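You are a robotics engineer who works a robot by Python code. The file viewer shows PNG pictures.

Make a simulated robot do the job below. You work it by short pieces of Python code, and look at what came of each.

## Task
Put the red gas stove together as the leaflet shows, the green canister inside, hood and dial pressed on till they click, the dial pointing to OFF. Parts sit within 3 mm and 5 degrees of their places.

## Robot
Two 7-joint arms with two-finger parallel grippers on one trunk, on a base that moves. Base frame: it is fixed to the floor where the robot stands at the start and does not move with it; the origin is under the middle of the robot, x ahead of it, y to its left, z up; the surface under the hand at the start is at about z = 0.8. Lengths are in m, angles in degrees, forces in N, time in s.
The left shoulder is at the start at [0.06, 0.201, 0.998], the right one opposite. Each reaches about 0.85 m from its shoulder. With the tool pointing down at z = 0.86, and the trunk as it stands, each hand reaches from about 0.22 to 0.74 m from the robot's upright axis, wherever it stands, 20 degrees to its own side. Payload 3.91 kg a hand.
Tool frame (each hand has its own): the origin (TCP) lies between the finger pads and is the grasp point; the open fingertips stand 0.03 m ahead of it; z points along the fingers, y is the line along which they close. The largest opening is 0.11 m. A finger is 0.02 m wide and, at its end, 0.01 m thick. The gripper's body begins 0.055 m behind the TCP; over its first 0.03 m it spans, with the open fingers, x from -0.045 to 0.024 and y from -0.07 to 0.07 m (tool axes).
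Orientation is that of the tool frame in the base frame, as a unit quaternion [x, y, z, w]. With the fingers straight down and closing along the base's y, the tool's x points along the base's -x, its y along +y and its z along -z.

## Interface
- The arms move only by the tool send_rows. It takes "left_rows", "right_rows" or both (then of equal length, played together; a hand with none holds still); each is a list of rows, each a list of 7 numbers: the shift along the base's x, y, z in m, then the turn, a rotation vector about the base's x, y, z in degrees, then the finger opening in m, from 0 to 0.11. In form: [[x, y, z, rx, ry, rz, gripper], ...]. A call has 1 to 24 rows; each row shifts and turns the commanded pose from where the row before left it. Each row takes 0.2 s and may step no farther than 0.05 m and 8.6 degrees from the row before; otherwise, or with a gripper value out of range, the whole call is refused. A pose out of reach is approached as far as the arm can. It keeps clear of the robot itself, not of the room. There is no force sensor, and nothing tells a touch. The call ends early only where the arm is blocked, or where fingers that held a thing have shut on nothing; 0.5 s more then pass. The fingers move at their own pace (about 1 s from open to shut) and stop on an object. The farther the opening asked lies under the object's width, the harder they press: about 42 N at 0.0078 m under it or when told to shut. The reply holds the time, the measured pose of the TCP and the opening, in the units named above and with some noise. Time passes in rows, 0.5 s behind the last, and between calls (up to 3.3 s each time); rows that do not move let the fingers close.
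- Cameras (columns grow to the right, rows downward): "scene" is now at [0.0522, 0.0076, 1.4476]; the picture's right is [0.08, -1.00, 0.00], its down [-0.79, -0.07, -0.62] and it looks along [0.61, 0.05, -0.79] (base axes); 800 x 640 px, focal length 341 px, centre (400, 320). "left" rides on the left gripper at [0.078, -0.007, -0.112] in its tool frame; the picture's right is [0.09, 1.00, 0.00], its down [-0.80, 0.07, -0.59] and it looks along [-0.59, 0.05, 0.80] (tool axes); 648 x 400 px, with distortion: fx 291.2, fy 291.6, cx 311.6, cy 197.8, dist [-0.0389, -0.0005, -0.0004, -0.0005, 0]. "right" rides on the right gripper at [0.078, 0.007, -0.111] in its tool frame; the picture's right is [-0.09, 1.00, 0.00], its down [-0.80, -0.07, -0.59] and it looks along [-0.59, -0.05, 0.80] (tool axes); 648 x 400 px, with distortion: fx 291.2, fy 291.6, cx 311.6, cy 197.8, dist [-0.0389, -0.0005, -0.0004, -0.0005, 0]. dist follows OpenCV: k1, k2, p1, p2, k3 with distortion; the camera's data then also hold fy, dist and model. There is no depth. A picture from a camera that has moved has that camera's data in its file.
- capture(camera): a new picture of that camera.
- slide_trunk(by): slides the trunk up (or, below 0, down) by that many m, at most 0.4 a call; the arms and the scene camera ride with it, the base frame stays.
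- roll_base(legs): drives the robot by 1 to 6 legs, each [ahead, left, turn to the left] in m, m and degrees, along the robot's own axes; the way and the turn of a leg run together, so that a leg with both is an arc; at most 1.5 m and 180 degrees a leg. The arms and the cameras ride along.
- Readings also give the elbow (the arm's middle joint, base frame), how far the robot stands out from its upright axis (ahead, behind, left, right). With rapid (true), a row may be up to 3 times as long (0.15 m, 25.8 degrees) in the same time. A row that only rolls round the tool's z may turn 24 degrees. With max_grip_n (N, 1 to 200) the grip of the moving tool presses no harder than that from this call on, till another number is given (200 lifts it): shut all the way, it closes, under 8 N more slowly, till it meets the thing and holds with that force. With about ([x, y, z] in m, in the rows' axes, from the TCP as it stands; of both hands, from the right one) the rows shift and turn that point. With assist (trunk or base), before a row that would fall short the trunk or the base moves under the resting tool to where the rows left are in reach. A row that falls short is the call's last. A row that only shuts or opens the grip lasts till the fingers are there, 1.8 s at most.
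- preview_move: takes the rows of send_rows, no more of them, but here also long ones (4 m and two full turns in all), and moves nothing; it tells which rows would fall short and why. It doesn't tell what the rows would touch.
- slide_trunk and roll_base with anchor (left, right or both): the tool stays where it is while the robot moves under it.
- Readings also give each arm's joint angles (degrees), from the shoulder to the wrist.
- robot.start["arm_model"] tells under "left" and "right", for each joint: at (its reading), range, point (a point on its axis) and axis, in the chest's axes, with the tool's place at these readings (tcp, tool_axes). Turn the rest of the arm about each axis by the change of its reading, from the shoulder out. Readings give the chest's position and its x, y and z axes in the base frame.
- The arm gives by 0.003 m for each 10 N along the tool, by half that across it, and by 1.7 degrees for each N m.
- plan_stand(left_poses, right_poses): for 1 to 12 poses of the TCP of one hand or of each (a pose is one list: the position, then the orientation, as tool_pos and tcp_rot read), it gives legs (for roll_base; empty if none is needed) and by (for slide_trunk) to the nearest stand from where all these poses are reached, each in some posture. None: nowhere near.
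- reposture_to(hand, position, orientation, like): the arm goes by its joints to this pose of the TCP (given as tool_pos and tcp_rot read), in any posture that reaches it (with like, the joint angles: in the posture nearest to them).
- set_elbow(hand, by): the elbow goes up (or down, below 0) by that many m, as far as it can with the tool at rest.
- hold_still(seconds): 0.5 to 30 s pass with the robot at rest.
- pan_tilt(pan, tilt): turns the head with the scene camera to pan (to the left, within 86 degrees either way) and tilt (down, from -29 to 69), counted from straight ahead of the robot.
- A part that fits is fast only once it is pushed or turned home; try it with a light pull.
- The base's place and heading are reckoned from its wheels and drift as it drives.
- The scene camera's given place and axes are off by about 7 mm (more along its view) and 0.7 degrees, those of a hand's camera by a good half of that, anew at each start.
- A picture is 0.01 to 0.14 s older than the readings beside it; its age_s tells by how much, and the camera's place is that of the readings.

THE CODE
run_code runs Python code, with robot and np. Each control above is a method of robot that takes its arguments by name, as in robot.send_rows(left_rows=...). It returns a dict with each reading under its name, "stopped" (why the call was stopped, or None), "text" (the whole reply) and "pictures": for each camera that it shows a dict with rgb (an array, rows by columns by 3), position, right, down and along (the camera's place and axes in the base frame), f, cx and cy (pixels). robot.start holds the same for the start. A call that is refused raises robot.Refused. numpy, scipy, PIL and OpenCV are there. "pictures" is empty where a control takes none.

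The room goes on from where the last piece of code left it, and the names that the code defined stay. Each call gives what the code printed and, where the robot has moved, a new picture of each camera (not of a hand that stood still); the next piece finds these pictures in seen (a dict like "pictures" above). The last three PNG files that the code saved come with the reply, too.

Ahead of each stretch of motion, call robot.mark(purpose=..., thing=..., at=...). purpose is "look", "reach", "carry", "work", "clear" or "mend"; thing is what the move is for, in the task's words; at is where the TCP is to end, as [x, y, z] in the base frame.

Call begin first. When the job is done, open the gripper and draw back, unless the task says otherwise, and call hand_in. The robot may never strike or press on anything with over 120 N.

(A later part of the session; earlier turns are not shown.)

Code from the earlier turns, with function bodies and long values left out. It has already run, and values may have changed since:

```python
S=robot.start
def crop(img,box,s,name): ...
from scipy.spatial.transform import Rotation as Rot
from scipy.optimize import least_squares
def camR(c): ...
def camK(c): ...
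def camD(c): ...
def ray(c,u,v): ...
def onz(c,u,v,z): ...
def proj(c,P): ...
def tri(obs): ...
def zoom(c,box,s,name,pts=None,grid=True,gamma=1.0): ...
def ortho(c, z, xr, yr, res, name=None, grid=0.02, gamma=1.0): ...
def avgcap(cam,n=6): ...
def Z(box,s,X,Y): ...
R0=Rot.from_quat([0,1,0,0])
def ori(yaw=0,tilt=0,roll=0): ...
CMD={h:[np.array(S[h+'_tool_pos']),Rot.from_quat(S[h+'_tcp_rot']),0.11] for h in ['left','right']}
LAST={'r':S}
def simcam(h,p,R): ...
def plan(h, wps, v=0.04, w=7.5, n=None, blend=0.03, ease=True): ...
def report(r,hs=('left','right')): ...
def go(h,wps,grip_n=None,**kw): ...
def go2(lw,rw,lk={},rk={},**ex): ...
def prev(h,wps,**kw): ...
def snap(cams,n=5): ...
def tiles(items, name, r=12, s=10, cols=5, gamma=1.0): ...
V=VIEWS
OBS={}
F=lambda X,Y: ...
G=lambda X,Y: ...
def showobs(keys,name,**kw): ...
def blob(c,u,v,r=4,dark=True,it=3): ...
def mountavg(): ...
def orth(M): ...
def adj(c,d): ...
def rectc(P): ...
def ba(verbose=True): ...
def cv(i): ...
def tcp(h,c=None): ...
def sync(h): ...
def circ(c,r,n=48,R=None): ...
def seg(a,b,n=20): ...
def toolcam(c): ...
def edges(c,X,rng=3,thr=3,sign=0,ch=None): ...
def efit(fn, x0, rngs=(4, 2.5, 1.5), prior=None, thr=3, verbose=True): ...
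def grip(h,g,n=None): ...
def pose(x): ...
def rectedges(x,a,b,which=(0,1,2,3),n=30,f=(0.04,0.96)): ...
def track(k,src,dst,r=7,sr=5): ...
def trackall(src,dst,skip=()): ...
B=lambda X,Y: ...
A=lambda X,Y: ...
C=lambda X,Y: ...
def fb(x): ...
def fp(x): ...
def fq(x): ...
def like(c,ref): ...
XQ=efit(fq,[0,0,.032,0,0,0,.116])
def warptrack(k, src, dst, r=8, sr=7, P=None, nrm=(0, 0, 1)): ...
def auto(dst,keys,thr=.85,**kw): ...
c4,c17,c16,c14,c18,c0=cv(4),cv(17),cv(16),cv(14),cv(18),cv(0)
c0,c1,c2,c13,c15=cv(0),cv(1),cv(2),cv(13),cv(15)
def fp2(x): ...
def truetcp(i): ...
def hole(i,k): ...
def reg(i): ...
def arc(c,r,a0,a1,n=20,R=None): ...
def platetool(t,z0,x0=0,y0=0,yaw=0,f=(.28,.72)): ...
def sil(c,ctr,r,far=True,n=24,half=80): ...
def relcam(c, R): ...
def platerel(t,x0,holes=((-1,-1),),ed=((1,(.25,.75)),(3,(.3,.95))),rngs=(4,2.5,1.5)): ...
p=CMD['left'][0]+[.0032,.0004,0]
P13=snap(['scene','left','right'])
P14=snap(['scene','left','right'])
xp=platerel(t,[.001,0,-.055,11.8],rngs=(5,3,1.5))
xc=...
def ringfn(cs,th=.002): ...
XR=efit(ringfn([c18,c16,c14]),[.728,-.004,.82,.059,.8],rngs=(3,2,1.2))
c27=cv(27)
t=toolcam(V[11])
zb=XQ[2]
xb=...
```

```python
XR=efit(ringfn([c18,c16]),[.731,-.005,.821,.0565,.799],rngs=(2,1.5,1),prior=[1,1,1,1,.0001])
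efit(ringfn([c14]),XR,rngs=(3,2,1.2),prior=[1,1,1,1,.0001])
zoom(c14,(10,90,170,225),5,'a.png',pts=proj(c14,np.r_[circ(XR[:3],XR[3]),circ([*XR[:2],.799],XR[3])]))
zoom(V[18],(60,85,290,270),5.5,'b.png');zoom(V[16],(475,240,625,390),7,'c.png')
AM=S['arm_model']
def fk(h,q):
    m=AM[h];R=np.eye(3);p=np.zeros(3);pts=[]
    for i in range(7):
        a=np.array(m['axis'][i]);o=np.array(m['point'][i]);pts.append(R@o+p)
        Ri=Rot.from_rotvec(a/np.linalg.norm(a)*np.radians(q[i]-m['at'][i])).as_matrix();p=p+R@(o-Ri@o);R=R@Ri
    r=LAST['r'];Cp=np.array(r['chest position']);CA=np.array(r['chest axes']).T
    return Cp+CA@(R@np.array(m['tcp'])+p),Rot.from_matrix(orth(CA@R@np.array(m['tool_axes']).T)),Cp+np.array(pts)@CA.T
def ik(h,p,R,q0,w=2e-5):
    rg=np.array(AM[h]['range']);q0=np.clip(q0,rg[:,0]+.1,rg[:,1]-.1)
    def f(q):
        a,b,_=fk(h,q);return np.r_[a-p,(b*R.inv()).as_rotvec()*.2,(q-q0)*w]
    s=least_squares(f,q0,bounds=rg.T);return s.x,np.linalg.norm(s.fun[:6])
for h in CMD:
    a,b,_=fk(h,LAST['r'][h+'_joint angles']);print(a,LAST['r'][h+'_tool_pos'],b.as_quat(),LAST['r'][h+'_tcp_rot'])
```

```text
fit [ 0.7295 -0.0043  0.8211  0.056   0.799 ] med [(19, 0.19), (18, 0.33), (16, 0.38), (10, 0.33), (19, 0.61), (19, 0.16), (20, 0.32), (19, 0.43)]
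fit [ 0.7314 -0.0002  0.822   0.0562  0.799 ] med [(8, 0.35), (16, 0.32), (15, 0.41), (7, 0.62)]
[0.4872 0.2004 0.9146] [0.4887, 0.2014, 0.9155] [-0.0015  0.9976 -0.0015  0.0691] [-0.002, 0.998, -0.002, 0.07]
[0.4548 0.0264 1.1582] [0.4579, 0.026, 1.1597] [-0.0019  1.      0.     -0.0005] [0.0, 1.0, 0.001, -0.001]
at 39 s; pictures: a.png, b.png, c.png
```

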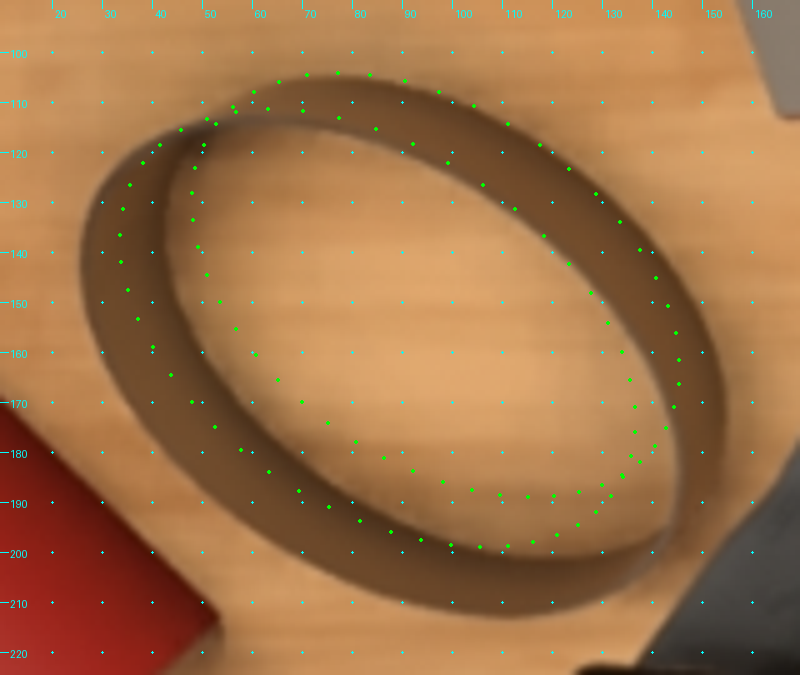

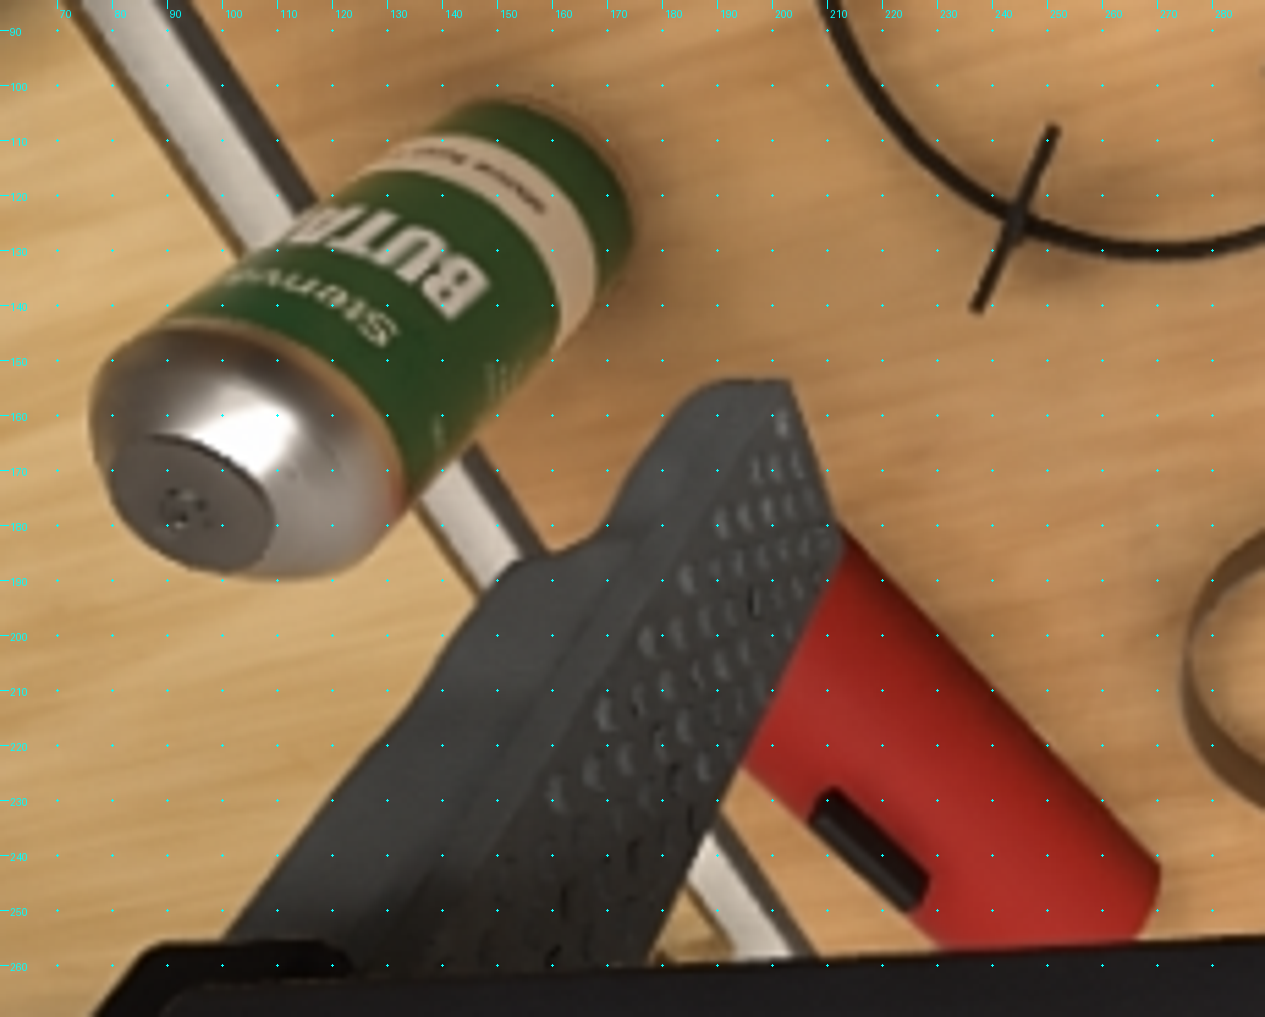

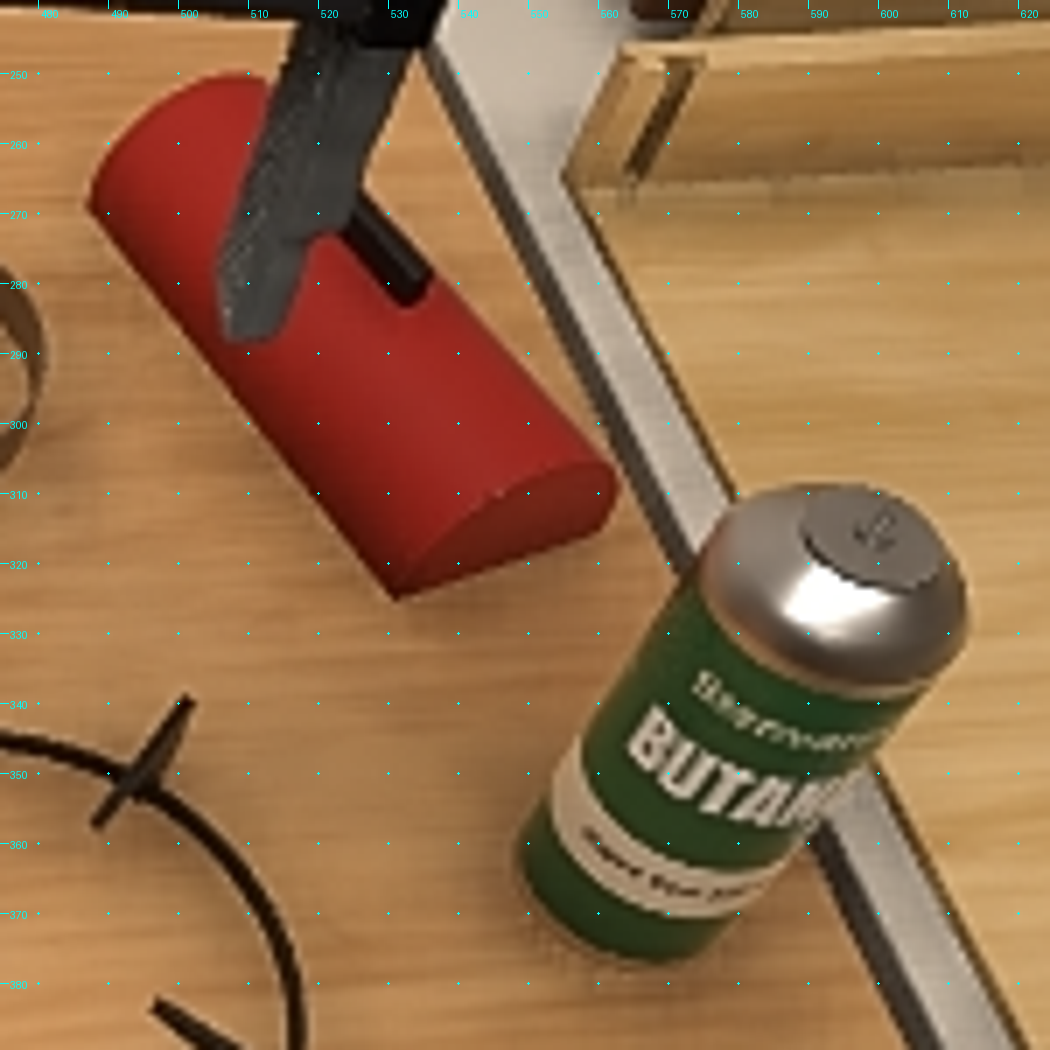

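```python
XR=efit(ringfn([c18,c16,c14],.0015),[.739,-.004,.821,.066,.799],rngs=(3,2,1.5,1))
zoom(c14,(10,90,170,225),5,'a.png',pts=proj(c14,np.r_[circ(XR[:3],XR[3]),circ([*XR[:2],XR[4]],XR[3])]))
def cylsil(c,a,b,r,n=20):
    a=np.array(a,float);b=np.array(b,float);u=(b-a)/np.linalg.norm(b-a);w=c['position']-a;w=w-u*np.dot(w,u);D=np.linalg.norm(w);w=w/D;v=np.cross(u,w)
    return [seg(a+o,b+o,n) for o in [r*(r/D*w+s*np.sqrt(1-(r/D)**2)*v) for s in(1,-1)]]
def canfn(x):
    o=[]
    for c in(c0,c16,c18):
        o+=[(c,e) for e in cylsil(c,[*x[:2],.81],[*x[:2],.94],x[2])]+[(c,sil(c,[*x[:2],x[3]],x[2],False,half=60)),(c,sil(c,[*x[:2],x[4]],x[5],False,half=80),0)]
    return o
XC=efit(canfn,[.551,-.245,.033,.80,.972,.016],rngs=(4,2,1.2))
print(tri([(c18,92,178.5),(c16,600.3,313),(c0,549,278)]),tri([(c18,94.3,176),(c16,599,316),(c0,548,280.3)]))
print('hood',onz(c16,530.9,325.3,.799),onz(c16,560,315.3,.799),onz(c16,487,269.3,.799),onz(c18,270.3,242,.799),onz(c14,53,212.5,.799))
print('handle',tri([(c18,207,233.5),(c16,535,278.5),(c0,499,254.5)]),tri([(c18,226,249),(c0,490,243)]))
zoom(c18,(60,85,190,200),7,'b.png',pts=proj(c18,np.concatenate([a[1] for a in canfn(XC)[-4:]])))
zoom(V[21],(400,0,648,270),4.4,'c.png',gamma=.6)
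```

```text
fit [ 0.7397 -0.0042  0.8238  0.0661  0.8003] med [(24, 0.1), (24, 0.09), (24, 0.21), (24, 0.1), (24, 0.2), (24, 0.11), (24, 0.3), (24, 0.2), (24, 0.2), (24, 0.14), (22, 0.25), (24, 0.1)]
fit [ 0.5447 -0.2421  0.032   0.8062  0.9717  0.0162] med [(17, 0.37), (17, 0.22), (24, 0.19), (23, 0.3), (16, 0.5), (17, 0.22), (24, 0.29), (23, 0.23), (17, 0.49), (17, 0.3), (24, 0.14), (24, 0.28)]
(array([ 0.5445, -0.2414,  0.9817]), [[-1.0, 1.7], [-0.2, 0.9], [-0.5, 0.2]]) (array([ 0.544 , -0.2418,  0.9755]), [[-0.7, 1.0], [-0.2, 0.3], [-0.3, 0.3]])
hood [ 0.6529 -0.189   0.799 ] [ 0.6908 -0.2653  0.799 ] [ 0.8402 -0.0964  0.799 ] [ 0.8408 -0.0975  0.799 ] [ 0.8414 -0.0989  0.799 ]
handle (array([ 0.7347, -0.1878,  0.875 ]), [[0.4, -0.4], [-0.1, 0.4], [0.4, -0.7]]) (array([ 0.791 , -0.1707,  0.8626]), [[-0.1, 0.1], [-0.0, 0.1]])
at 39 s; pictures: a.png, b.png, c.png
```

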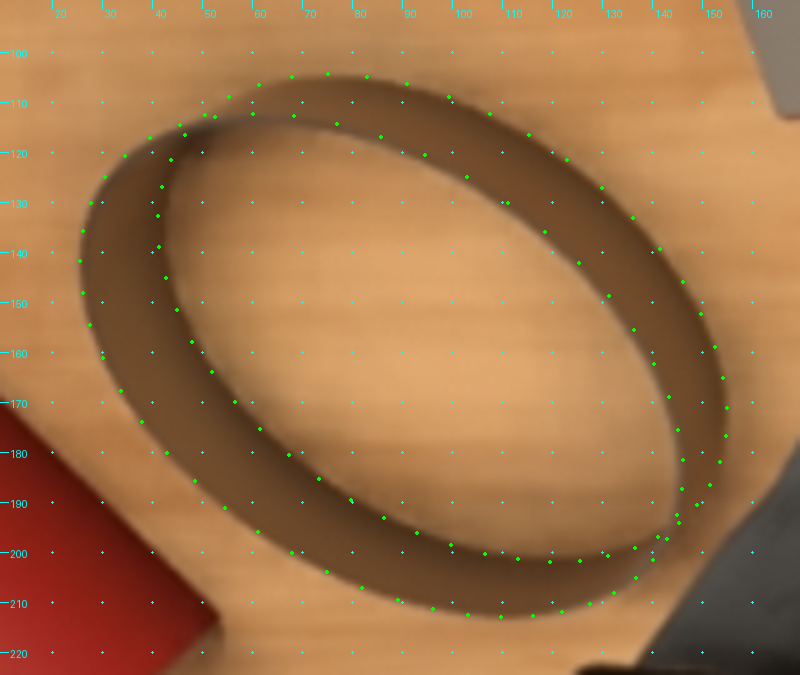

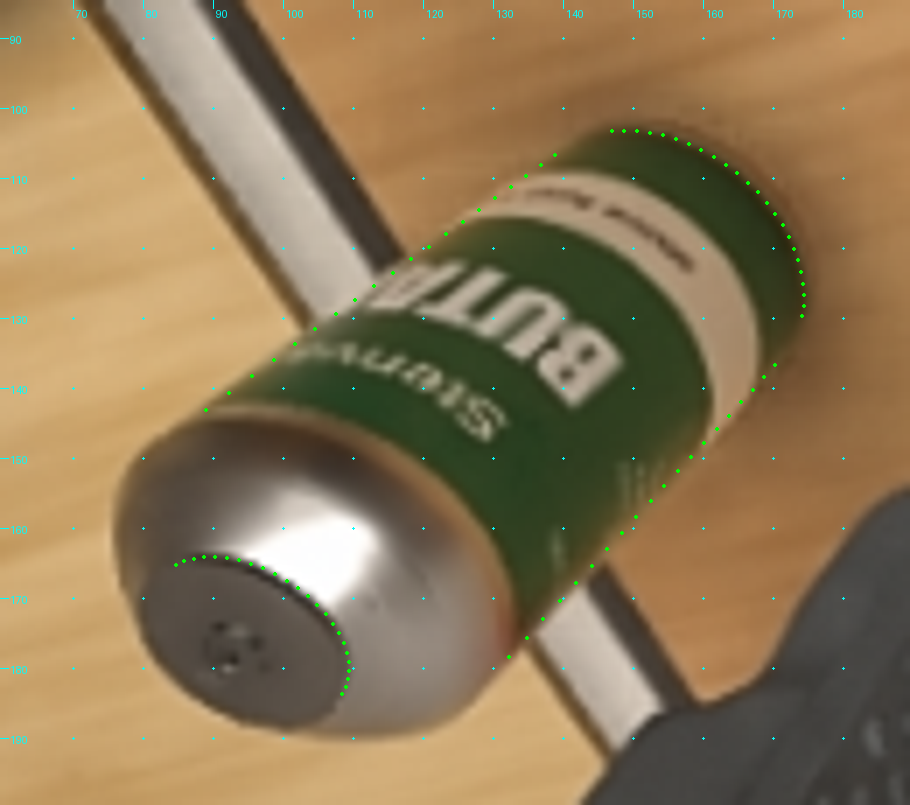

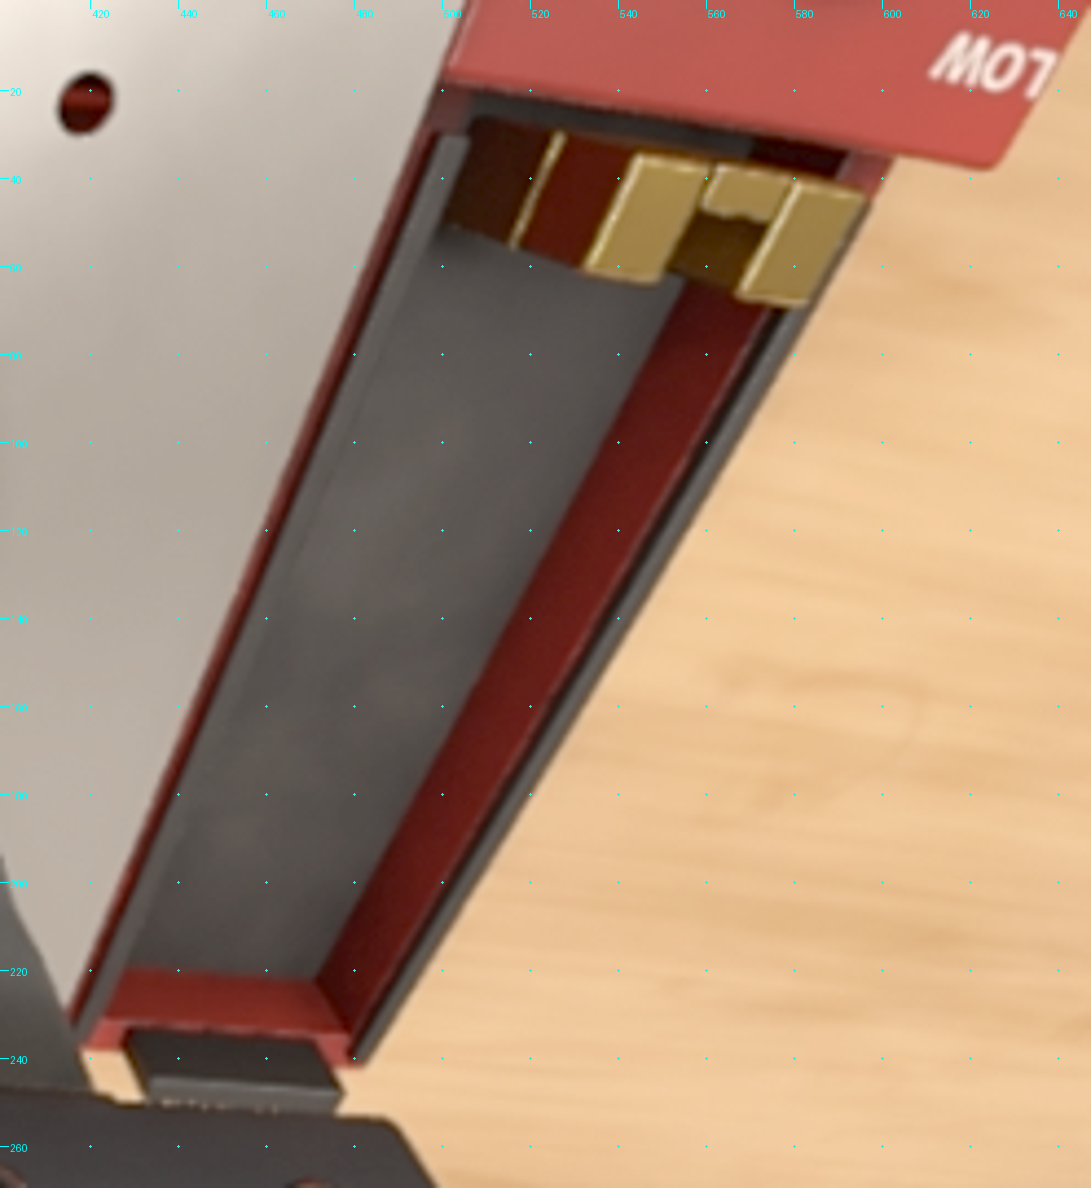

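```python
def side(yaw,pitch):
    # fingers level toward yaw, pitched down, camera on top
    return Rot.from_euler('z',yaw+180,degrees=True)*Rot.from_euler('y',90-pitch,degrees=True)*R0
print(side(0,20).as_matrix().T)
def follow(h,q,poses,n=5):
    out=[]
    for (pa,Ra),(pb,Rb_) in zip(poses,poses[1:]):
        for f in np.linspace(0,1,n+1)[1:]:
            q,e=ik(h,np.array(pa)+f*(np.array(pb)-pa),Rot.from_rotvec(f*(Rb_*Ra.inv()).as_rotvec())*Ra,q);out.append((q,e))
    return out
for h in('right','left'):
    q0=np.array(LAST['r'][h+'_joint angles']);p0,Rq0,_=fk(h,q0)
    for yaw in(-90,-60,-35,0,40):
        pit=20;Rg=side(yaw,pit);pg=np.array([.5447,-.242,.885])-Rg.apply([0,0,.02])
        o=follow(h,q0,[(p0,Rq0),((.495,.374,.865),ori(11.7,pit)),((.495,.374,1.0),ori(11.7,pit)),(pg+[0,0,.12],Rg),(pg,Rg)],n=4)
        print(h,yaw,'turn',round(np.degrees((Rg*ori(11.7,pit).inv()).magnitude())),'maxerr',round(max(e for q,e in o),4),'place',o[3][0].round(),'pick',o[-1][0].round(),'elbow',fk(h,o[-1][0])[2][3].round(2))
```

```text
[[ 0.342  -0.      0.9397]
 [-0.     -1.      0.    ]
 [ 0.9397 -0.     -0.342 ]]
right -90 turn 113 maxerr 0.0 place [-58.  73.   3.  59. -34.  56.  65.] pick [-17.  52.  -8. 101. -77.  90. -28.] elbow [ 0.4  -0.13  1.22]
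right -60 turn 131 maxerr 0.0 place [-58.  73.   3.  59. -34.  56.  65.] pick [ -20.   44.  -12.  124. -104.   76.  -20.] elbow [ 0.36 -0.14  1.25]
right -35 turn 147 maxerr 0.0 place [-58.  73.   3.  59. -34.  56.  65.] pick [ -13.   37.  -16.  139. -142.   72.  -13.] elbow [ 0.34 -0.18  1.27]
right 0 turn 172 maxerr 0.0 place [-58.  73.   3.  59. -34.  56.  65.] pick [ -85.  -73.  -97.  140. -164.   47. -105.] elbow [ 0.11 -0.46  0.98]
right 40 turn 160 maxerr 0.0 place [-58.  73.   3.  59. -34.  56.  65.] pick [ 31.  28. -19. 115.  83.  66.  25.] elbow [ 0.28 -0.31  1.25]
left -90 turn 113 maxerr 0.0 place [-10.  17. -25. 125. -37.  18.  30.] pick [-18.  73.  27.  77.  63.  22.  54.] elbow [0.45 0.22 1.13]
left -60 turn 131 maxerr 0.0 place [-10.  17. -25. 125. -37.  18.  30.] pick [-18.  75.  40.  93.  12. -31. 113.] elbow [0.45 0.21 1.11]
left -35 turn 147 maxerr 0.0 place [-10.  17. -25. 125. -37.  18.  30.] pick [-56.  69.   2.  90.  41. -43. 144.] elbow [0.32 0.07 1.2 ]
left 0 turn 172 maxerr 0.0001 place [-10.  17. -25. 125. -37.  18.  30.] pick [-81.  85. -25.  63. 113. -52. 119.] elbow [ 0.19 -0.03  1.14]
left 40 turn 160 maxerr 0.0373 place [-10.  17. -25. 125. -37.  18.  30.] pick [-69. 111.  -6.   2. -69. 101. -79.] elbow [ 0.26 -0.04  0.99]
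at 39 s; pictures: none, as the robot has not moved
```

```python
pk,Rk=np.array([.45,.57,1.03]),ori(-72,18)
print(proj(simcam('left',pk,Rk),[[.49,.2,.86],[.4,.355,.86],[.585,.39,.86],[.358,.346,.865],[.568,.148,.86],[.41,.252,.86],[.542,.279,.86],[.438,.121,.86]]).round())
yr=5;pr=np.r_[XR[:2]+.0653*np.array([np.sin(np.radians(yr)),-np.cos(np.radians(yr))]),.840]
lw=[(CMD['left'][0]+[0,0,.09],None),(pk,Rk,0.11)];rw=[(pr+[-.01,0,.10],ori(yr),0.04),(pr+[0,0,.035],None,0.03)]
prev('left',lw);prev('right',rw+[(pr,None)])
```

```text
[[256. 233.]
 [217. 167.]
 [354. 188.]
 [183. 166.]
 [287. 252.]
 [214. 208.]
 [298. 219.]
 [220. 245.]]
14 rows: every row is in reach
14 rows: every row is in reach
at 39 s; pictures: scene
```

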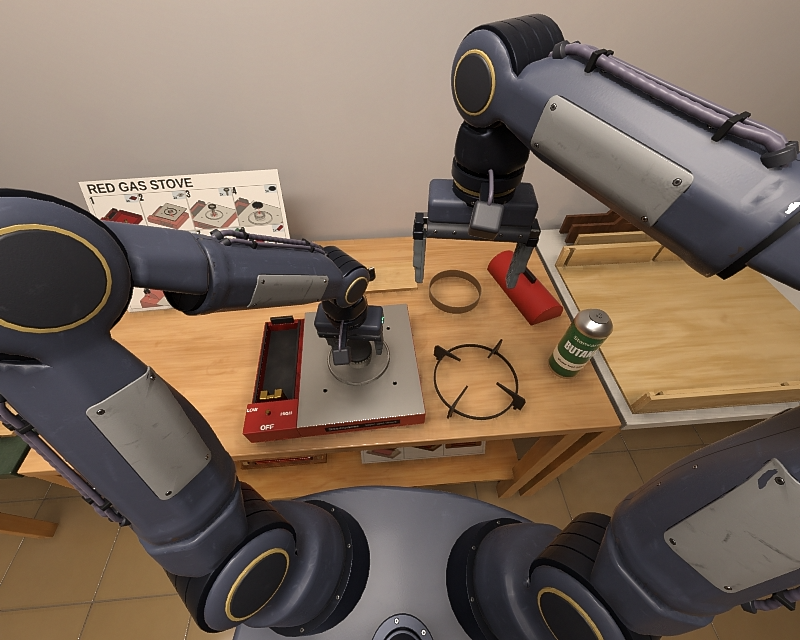

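```python
pk,Rk=np.array([.44,.58,1.05]),ori(-82,32)
print(proj(simcam('left',pk,Rk),[[.49,.2,.86],[.4,.355,.86],[.585,.39,.86],[.358,.346,.865],[.568,.148,.86],[.41,.252,.86],[.542,.279,.86],[.438,.121,.86]]).round().tolist())
lw=[(CMD['left'][0]+[0,0,.09],None),(pk,Rk,0.11)]
rows,_=plan('left',lw);tx=robot.preview_move(left_rows=rows)['text'];print(tx)
if 'every row' in tx:
    robot.mark(purpose='reach',thing='wind ring',at=pr.round(4).tolist())
    go2(lw,rw)
    P15=snap(['scene','left','right'])
    t=relcam(P15['right'],tcp('right')[1]);pt=tcp('right')[0];print(pt)
    x=efit(lambda x:[(t,arc(x[:3],.0661,20,110)),(t,arc(x[:3]-[0,0,.0235],.0646,20,110)),(t,arc(x[:3],.0646,150,240)),(t,arc(x[:3]-[0,0,.0235],.0661,185,240))],XR[:3]-pt,rngs=(5,2,1.2))
    print(x+CMD['right'][0])
    zoom(t,(240,0,560,260),4,'a.png',pts=proj(t,np.r_[circ(x,.0661),circ(x-[0,0,.0235],.0646)]))
```

```text
[[300.0, 177.0], [256.0, 122.0], [390.0, 129.0], [225.0, 124.0], [331.0, 192.0], [259.0, 158.0], [338.0, 162.0], [270.0, 189.0]]
every row is in reach
t 43.2 stopped: None
left [0.4389 0.5803 1.0481] err mm [-1.1  0.3 -1.9] rot err [-0.54  0.16  0.04] gap 0.1091 q [23.9, 21.2, -36.4, 65.7, 22.8, 104.5, -137.8]
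right [ 0.7439 -0.0704  0.8739] err mm [-1.5 -1.2 -1.1] rot err [-0.12  0.22  0.04] gap 0.0292 q [-7.6, 64.4, -0.4, 41.9, -20.1, 77.4, 7.7]
view 38 scene
view 39 left
view 40 right
[ 0.7438 -0.0706  0.8741]
fit [-0.0033  0.0667 -0.0507] med [(20, 0.11), (18, 0.29), (20, 0.1), (18, 0.1)]
[ 0.7421 -0.0025  0.8243]
at 43 s; pictures: scene, right, left, a.png
```

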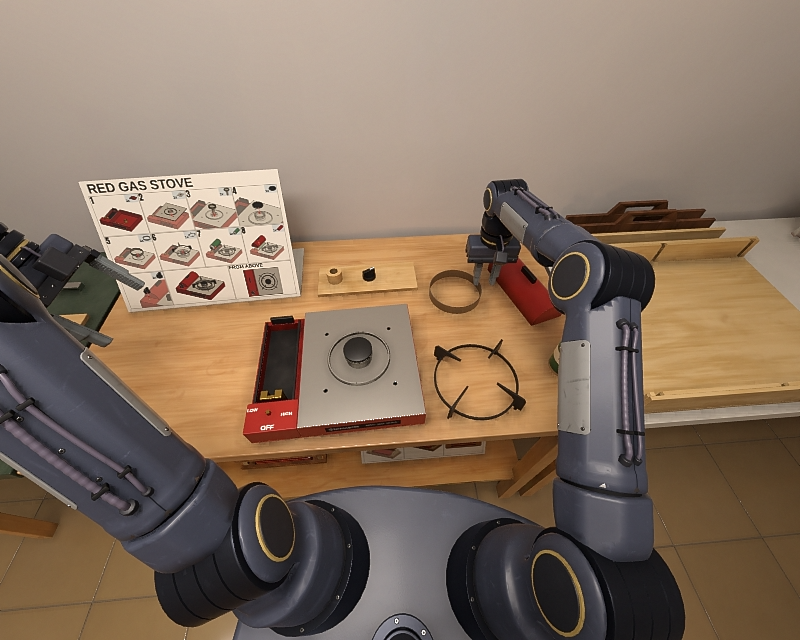

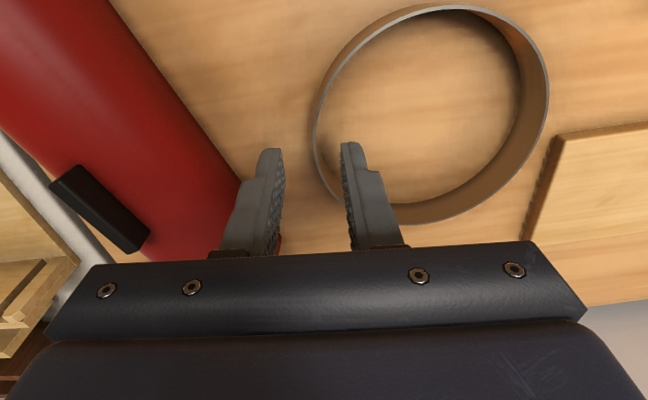

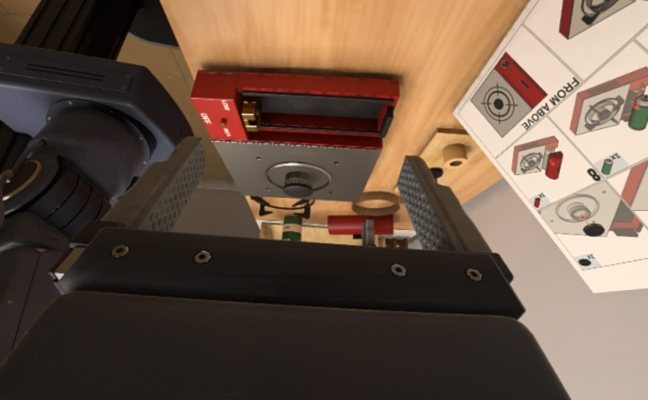

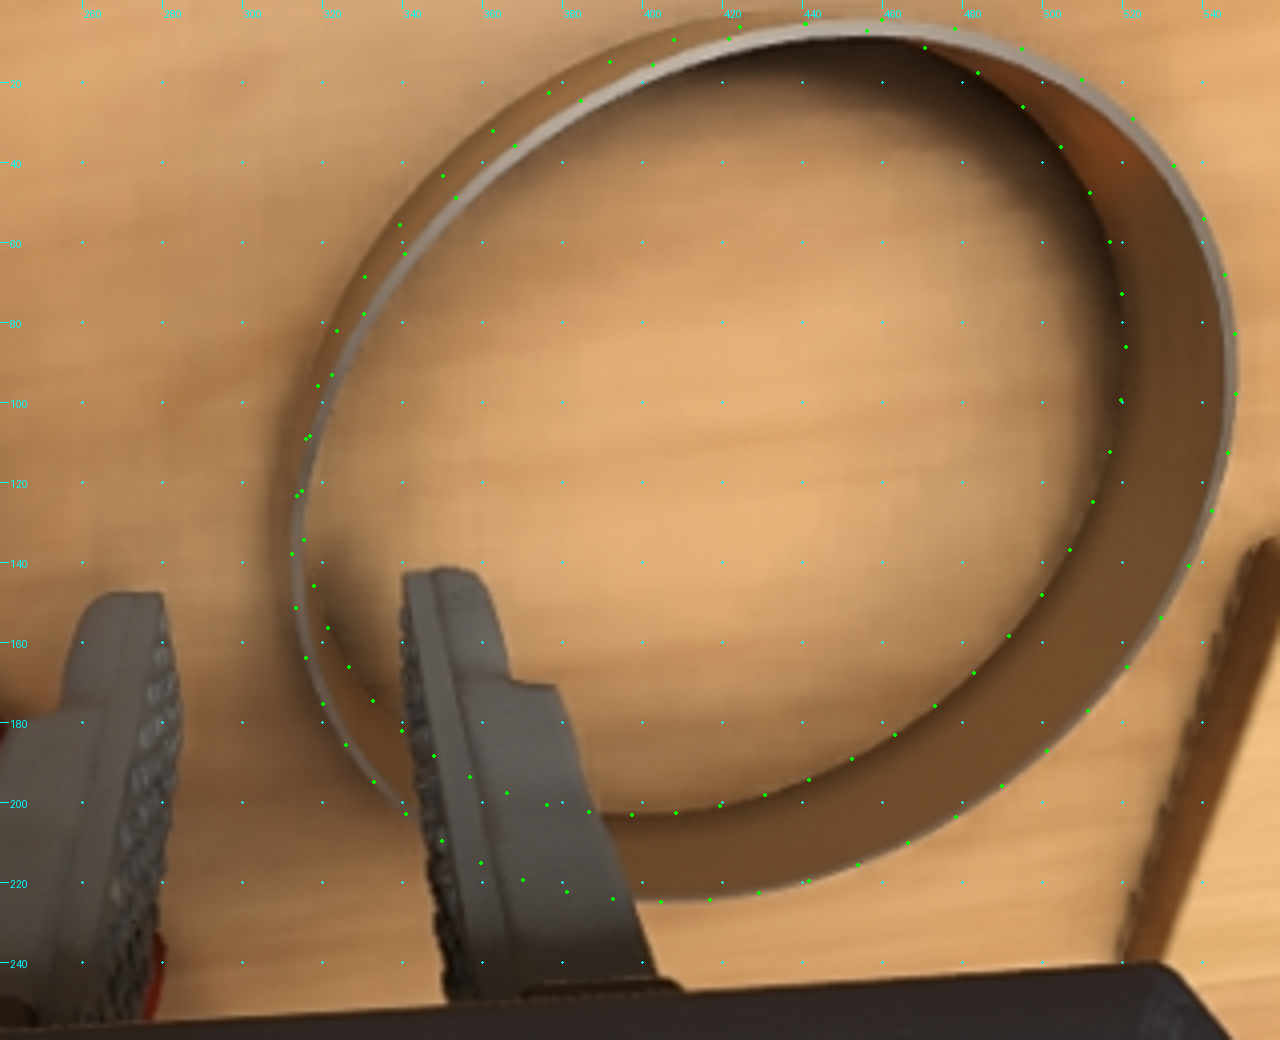

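```python
pr=np.array([.7476,-.0675,.839])
go('right',[(pr,None,0.022)],v=.02)
r=grip('right',0.0,25)
P16=snap(['right'])
if 0.0002<r['right_finger_gap']<0.006:
    pp=np.array([.5035,.1368,.899])
    robot.mark(purpose='carry',thing='wind ring',at=pp.tolist())
    go('right',[(pr+[0,0,.07],None),((.66,0.0,.965),None),(pp+[0,0,.066],ori(11.7)),(pp+[0,0,.014],None)],v=.036,blend=.025)
    P17=snap(['scene','left','right'])
    zoom(P17['right'],(270,0,630,260),3.6,'a.png');zoom(P17['scene'],(315,310,405,400),10,'b.png');zoom(P17['left'],(240,135,360,215),9,'c.png',gamma=.7)
```

```text
t 44.1 stopped: None
right [ 0.745  -0.0684  0.8391] err mm [-2.6 -0.9  0.1] rot err [-0.12  0.11 -0.07] gap 0.022 q [-6.9, 67.2, -0.7, 42.8, -20.3, 73.4, 8.1]
t 45.1 stopped: None
right [ 0.7448 -0.0689  0.8389] err mm [-2.8 -1.4 -0.1] rot err [0.1  0.23 0.04] gap 0.0024 q [-6.6, 67.2, -0.6, 42.7, -20.1, 73.5, 7.9]
view 41 right
t 48.4 stopped: None
right [0.5025 0.138  0.9132] err mm [-1.   1.2  0.2] rot err [-0.23 -0.02  0.01] gap 0.0024 q [-36.1, 44.4, 4.0, 89.9, -21.2, 60.7, 40.6]
view 42 scene
view 43 left
view 44 right
at 48 s; pictures: scene, right, a.png, b.png, c.png
```

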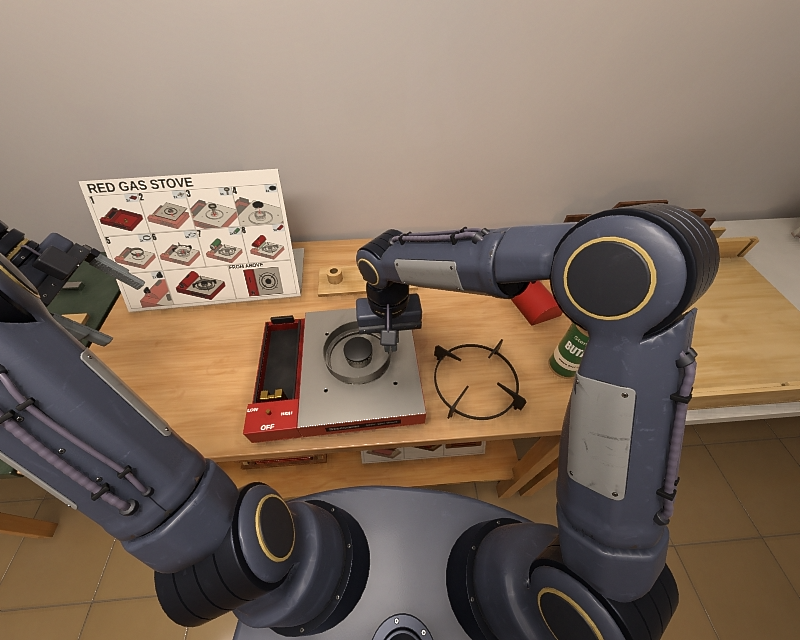

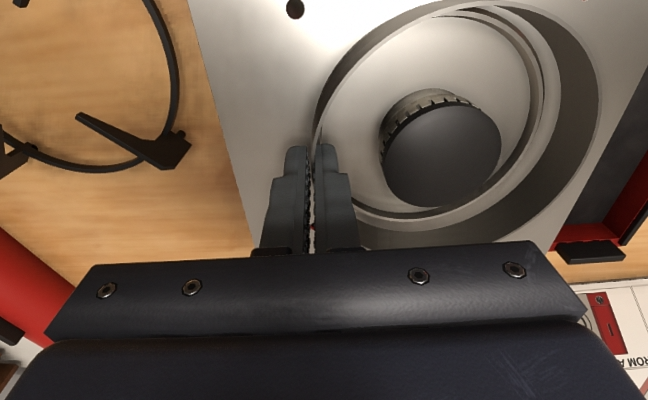

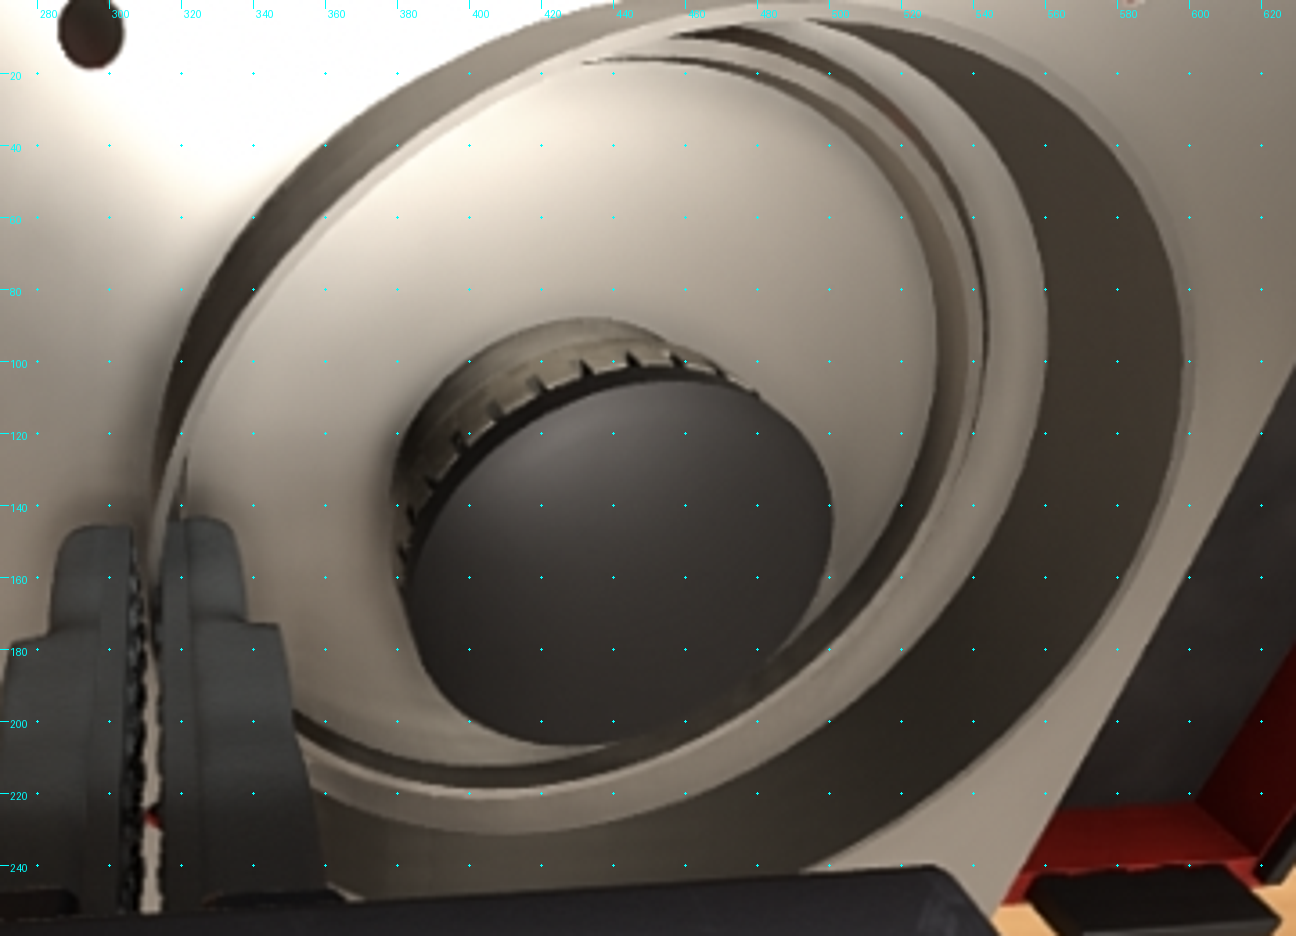

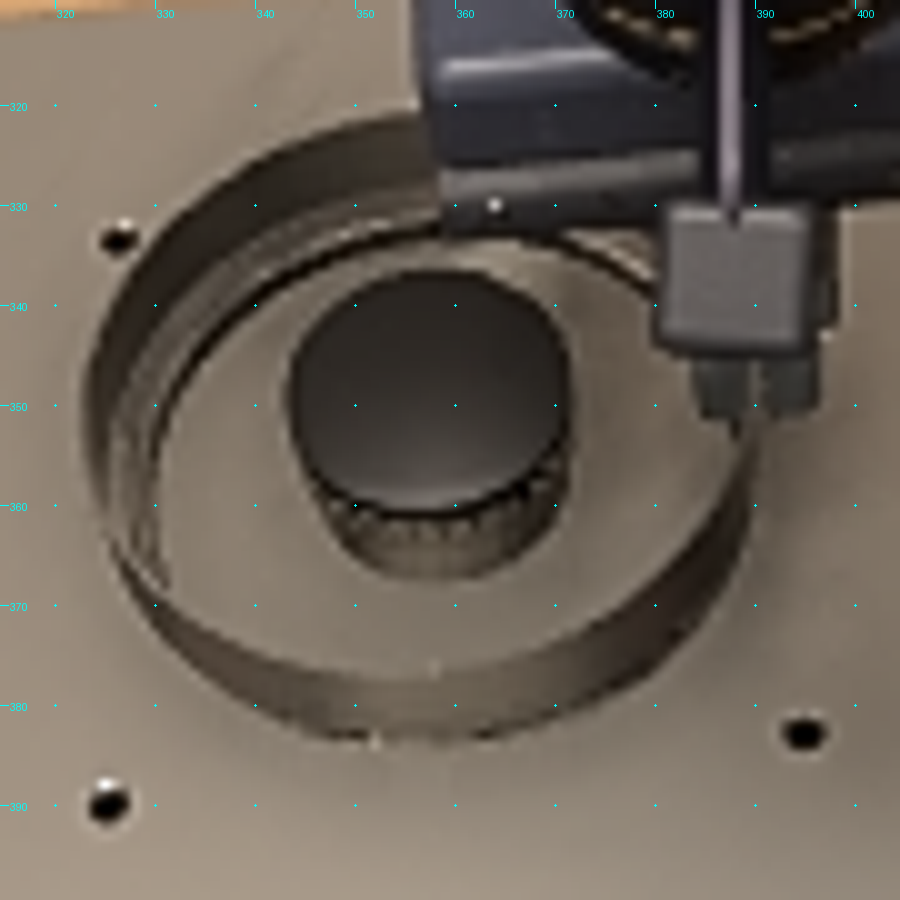

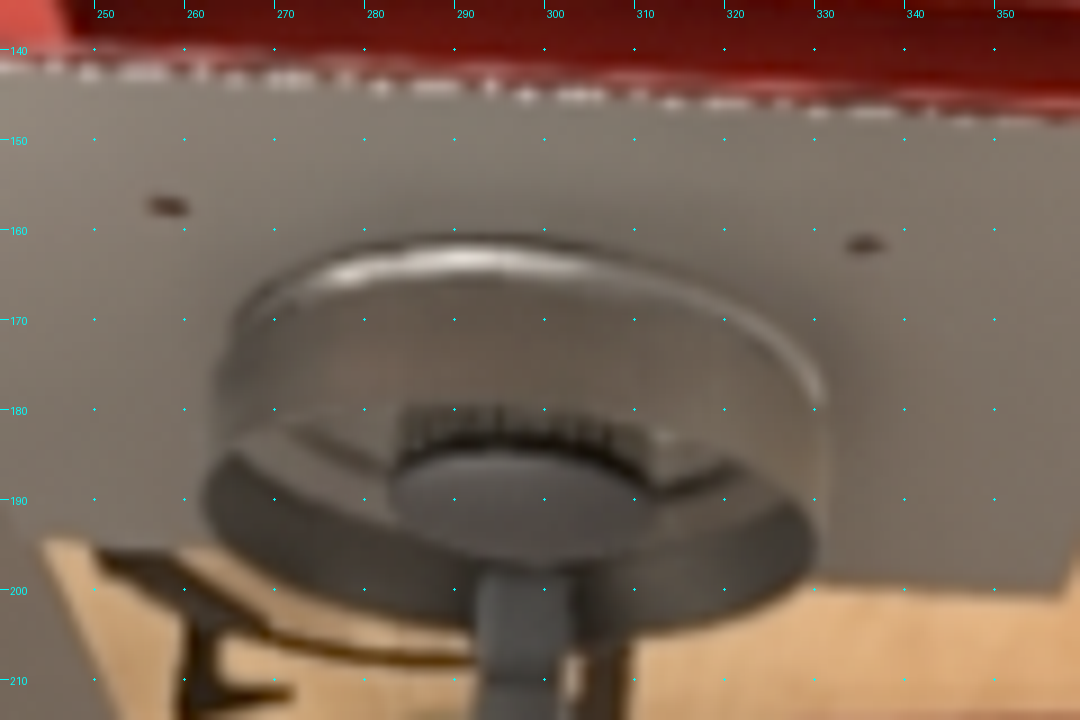

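```python
auto(42,['p2','p3','p4','t1','t2','leafBL','lfburn','brassR'],sr=2);reg(42)
auto(43,['lfburn','leafBR','boardL'],sr=4);OBS['p3'][43]=blob(V[43],258.3,157.5,4);OBS['p2'][43]=blob(V[43],335.5,161.7,4);reg(43)
c42,c43=cv(42),cv(43)
pt,Rt,_=tcp('right');t=relcam(V[44],Rt);print(pt)
xp=platerel(t,np.r_[np.array([.4898,.2003,.86])-pt,11.7],ed=((1,(.1,.72)),(3,(.58,.95))),rngs=(5,3,1.5))
xk=efit(lambda x:[(t,sil(t,[x[0],x[1],xp[2]],.0253,False,half=55))],xp[:2],rngs=(3,2,1),thr=1.5)
xbd=efit(lambda x:[(t,arc([x[0],x[1],xp[2]],x[2],-35,130,60))],[*xp[:2],.0595],rngs=(3,2,1),thr=1.5)
def rr(c,x,spec):
    R=pose([0,0,0,0,x[3],x[4]]);b=np.array(x[:3]);tp=b+R.apply([0,0,x[6]])
    return [(c,arc(tp if w[0]=='t' else b,x[5]+(.0018 if w[1]=='o' else 0),a0,a1,30,R)) for w,a0,a1 in spec]
sp=[('bi',-35,150),('ti',45,150),('bo',215,262),('to',215,255)]
x41=efit(lambda x:rr(relcam(V[41],Rt),x,sp),[-.0135,.064,-.038,0,0,.0644,.0235],rngs=(5,3,1.5,1),prior=[1,1,1,9,9,.0002,1])
xr=efit(lambda x:rr(t,x,sp),x41+[0,0,-.001,0,-1,0,0],rngs=(5,3,1.5,1),prior=[1,1,1,9,9,.0002,1])
off=np.array([.4898,.2003,.8601])-xp[:3];print('tcp from plate',off)
xw=efit(lambda x:rr(c42,x,[('ti',15,100),('bi',15,90),('bo',140,260),('to',140,260)])+rr(c43,x,[('ti',195,260),('ti',300,365),('bi',225,260),('bi',300,340)]),xr+np.r_[off,0,0,0,0],rngs=(1.5,1),prior=[1,1,1,9,9,.0002,.0002],thr=1.5)
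zoom(t,(270,0,630,260),3.6,'a.png',pts=proj(t,np.concatenate([a[1] for a in rr(t,xr,sp)])))
zoom(c43,(240,135,360,215),9,'c.png',gamma=.7,pts=proj(c43,np.concatenate([a[1] for a in rr(c43,xw,[('to',0,360),('bo',0,360)])])))
```

```text
p3 0.97 [0.25 0.5 ]; p4 0.95 [0.  0.5]; t1 0.98 [0.  0.5]; t2 0.99 [0.   0.25]; leafBL 0.97 [-0.25  0.75]; lfburn 0.94 [0.   0.75]; brassR 0.97 [0.  0.5]; <- 42
reg 42 [-0.1 -0.1  0.3] [-0.06  0.01 -0.03] {'brassR': 0.4, 'leafBL': 0.1, 'lfburn': 0.1, 't1': 0.1, 't2': 0.5, 'p3': 0.3, 'p4': 0.1}
lfburn 1.0 [-0.75 -0.5 ]; leafBR 0.99 [-0.5 -0.5]; boardL 0.92 [ 0.25 -0.5 ]; <- 43
reg 43 [-0.   0.6 -0.9] [ 0.1  -0.01  0.06] {'leafBR': 0.7, 'boardL': 0.5, 'lfburn': 0.3, 'p2': 0.4, 'p3': 0.2}
[0.5022 0.1382 0.9137]
fit [-0.013   0.0635 -0.0534 11.8577] med [(16, 0.02), (22, 0.24), (28, 0.11)]
fit [-0.0135  0.0628] med [(24, 0.15)]
fit [-0.0126  0.0636  0.0588] med [(53, 0.09)]
fit [-0.0139  0.0647 -0.0396 -0.4669  0.3671  0.0644  0.0249] med [(29, 0.28), (20, 0.16), (29, 0.11), (30, 0.1)]
fit [-0.014   0.0643 -0.0389 -0.2448 -0.3978  0.0644  0.0238] med [(28, 0.12), (30, 0.08), (18, 0.46), (30, 0.09)]
tcp from plate [0.5028 0.1368 0.9135]
fit [ 0.4893  0.2019  0.8741  0.1885 -0.1568  0.0647  0.0238] med [(30, 0.1), (30, 0.11), (15, 0.44), (29, 0.11), (30, 0.08), (30, 0.01), (30, 0.1), (30, 0.12)]
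at 48 s; pictures: a.png, c.png
```

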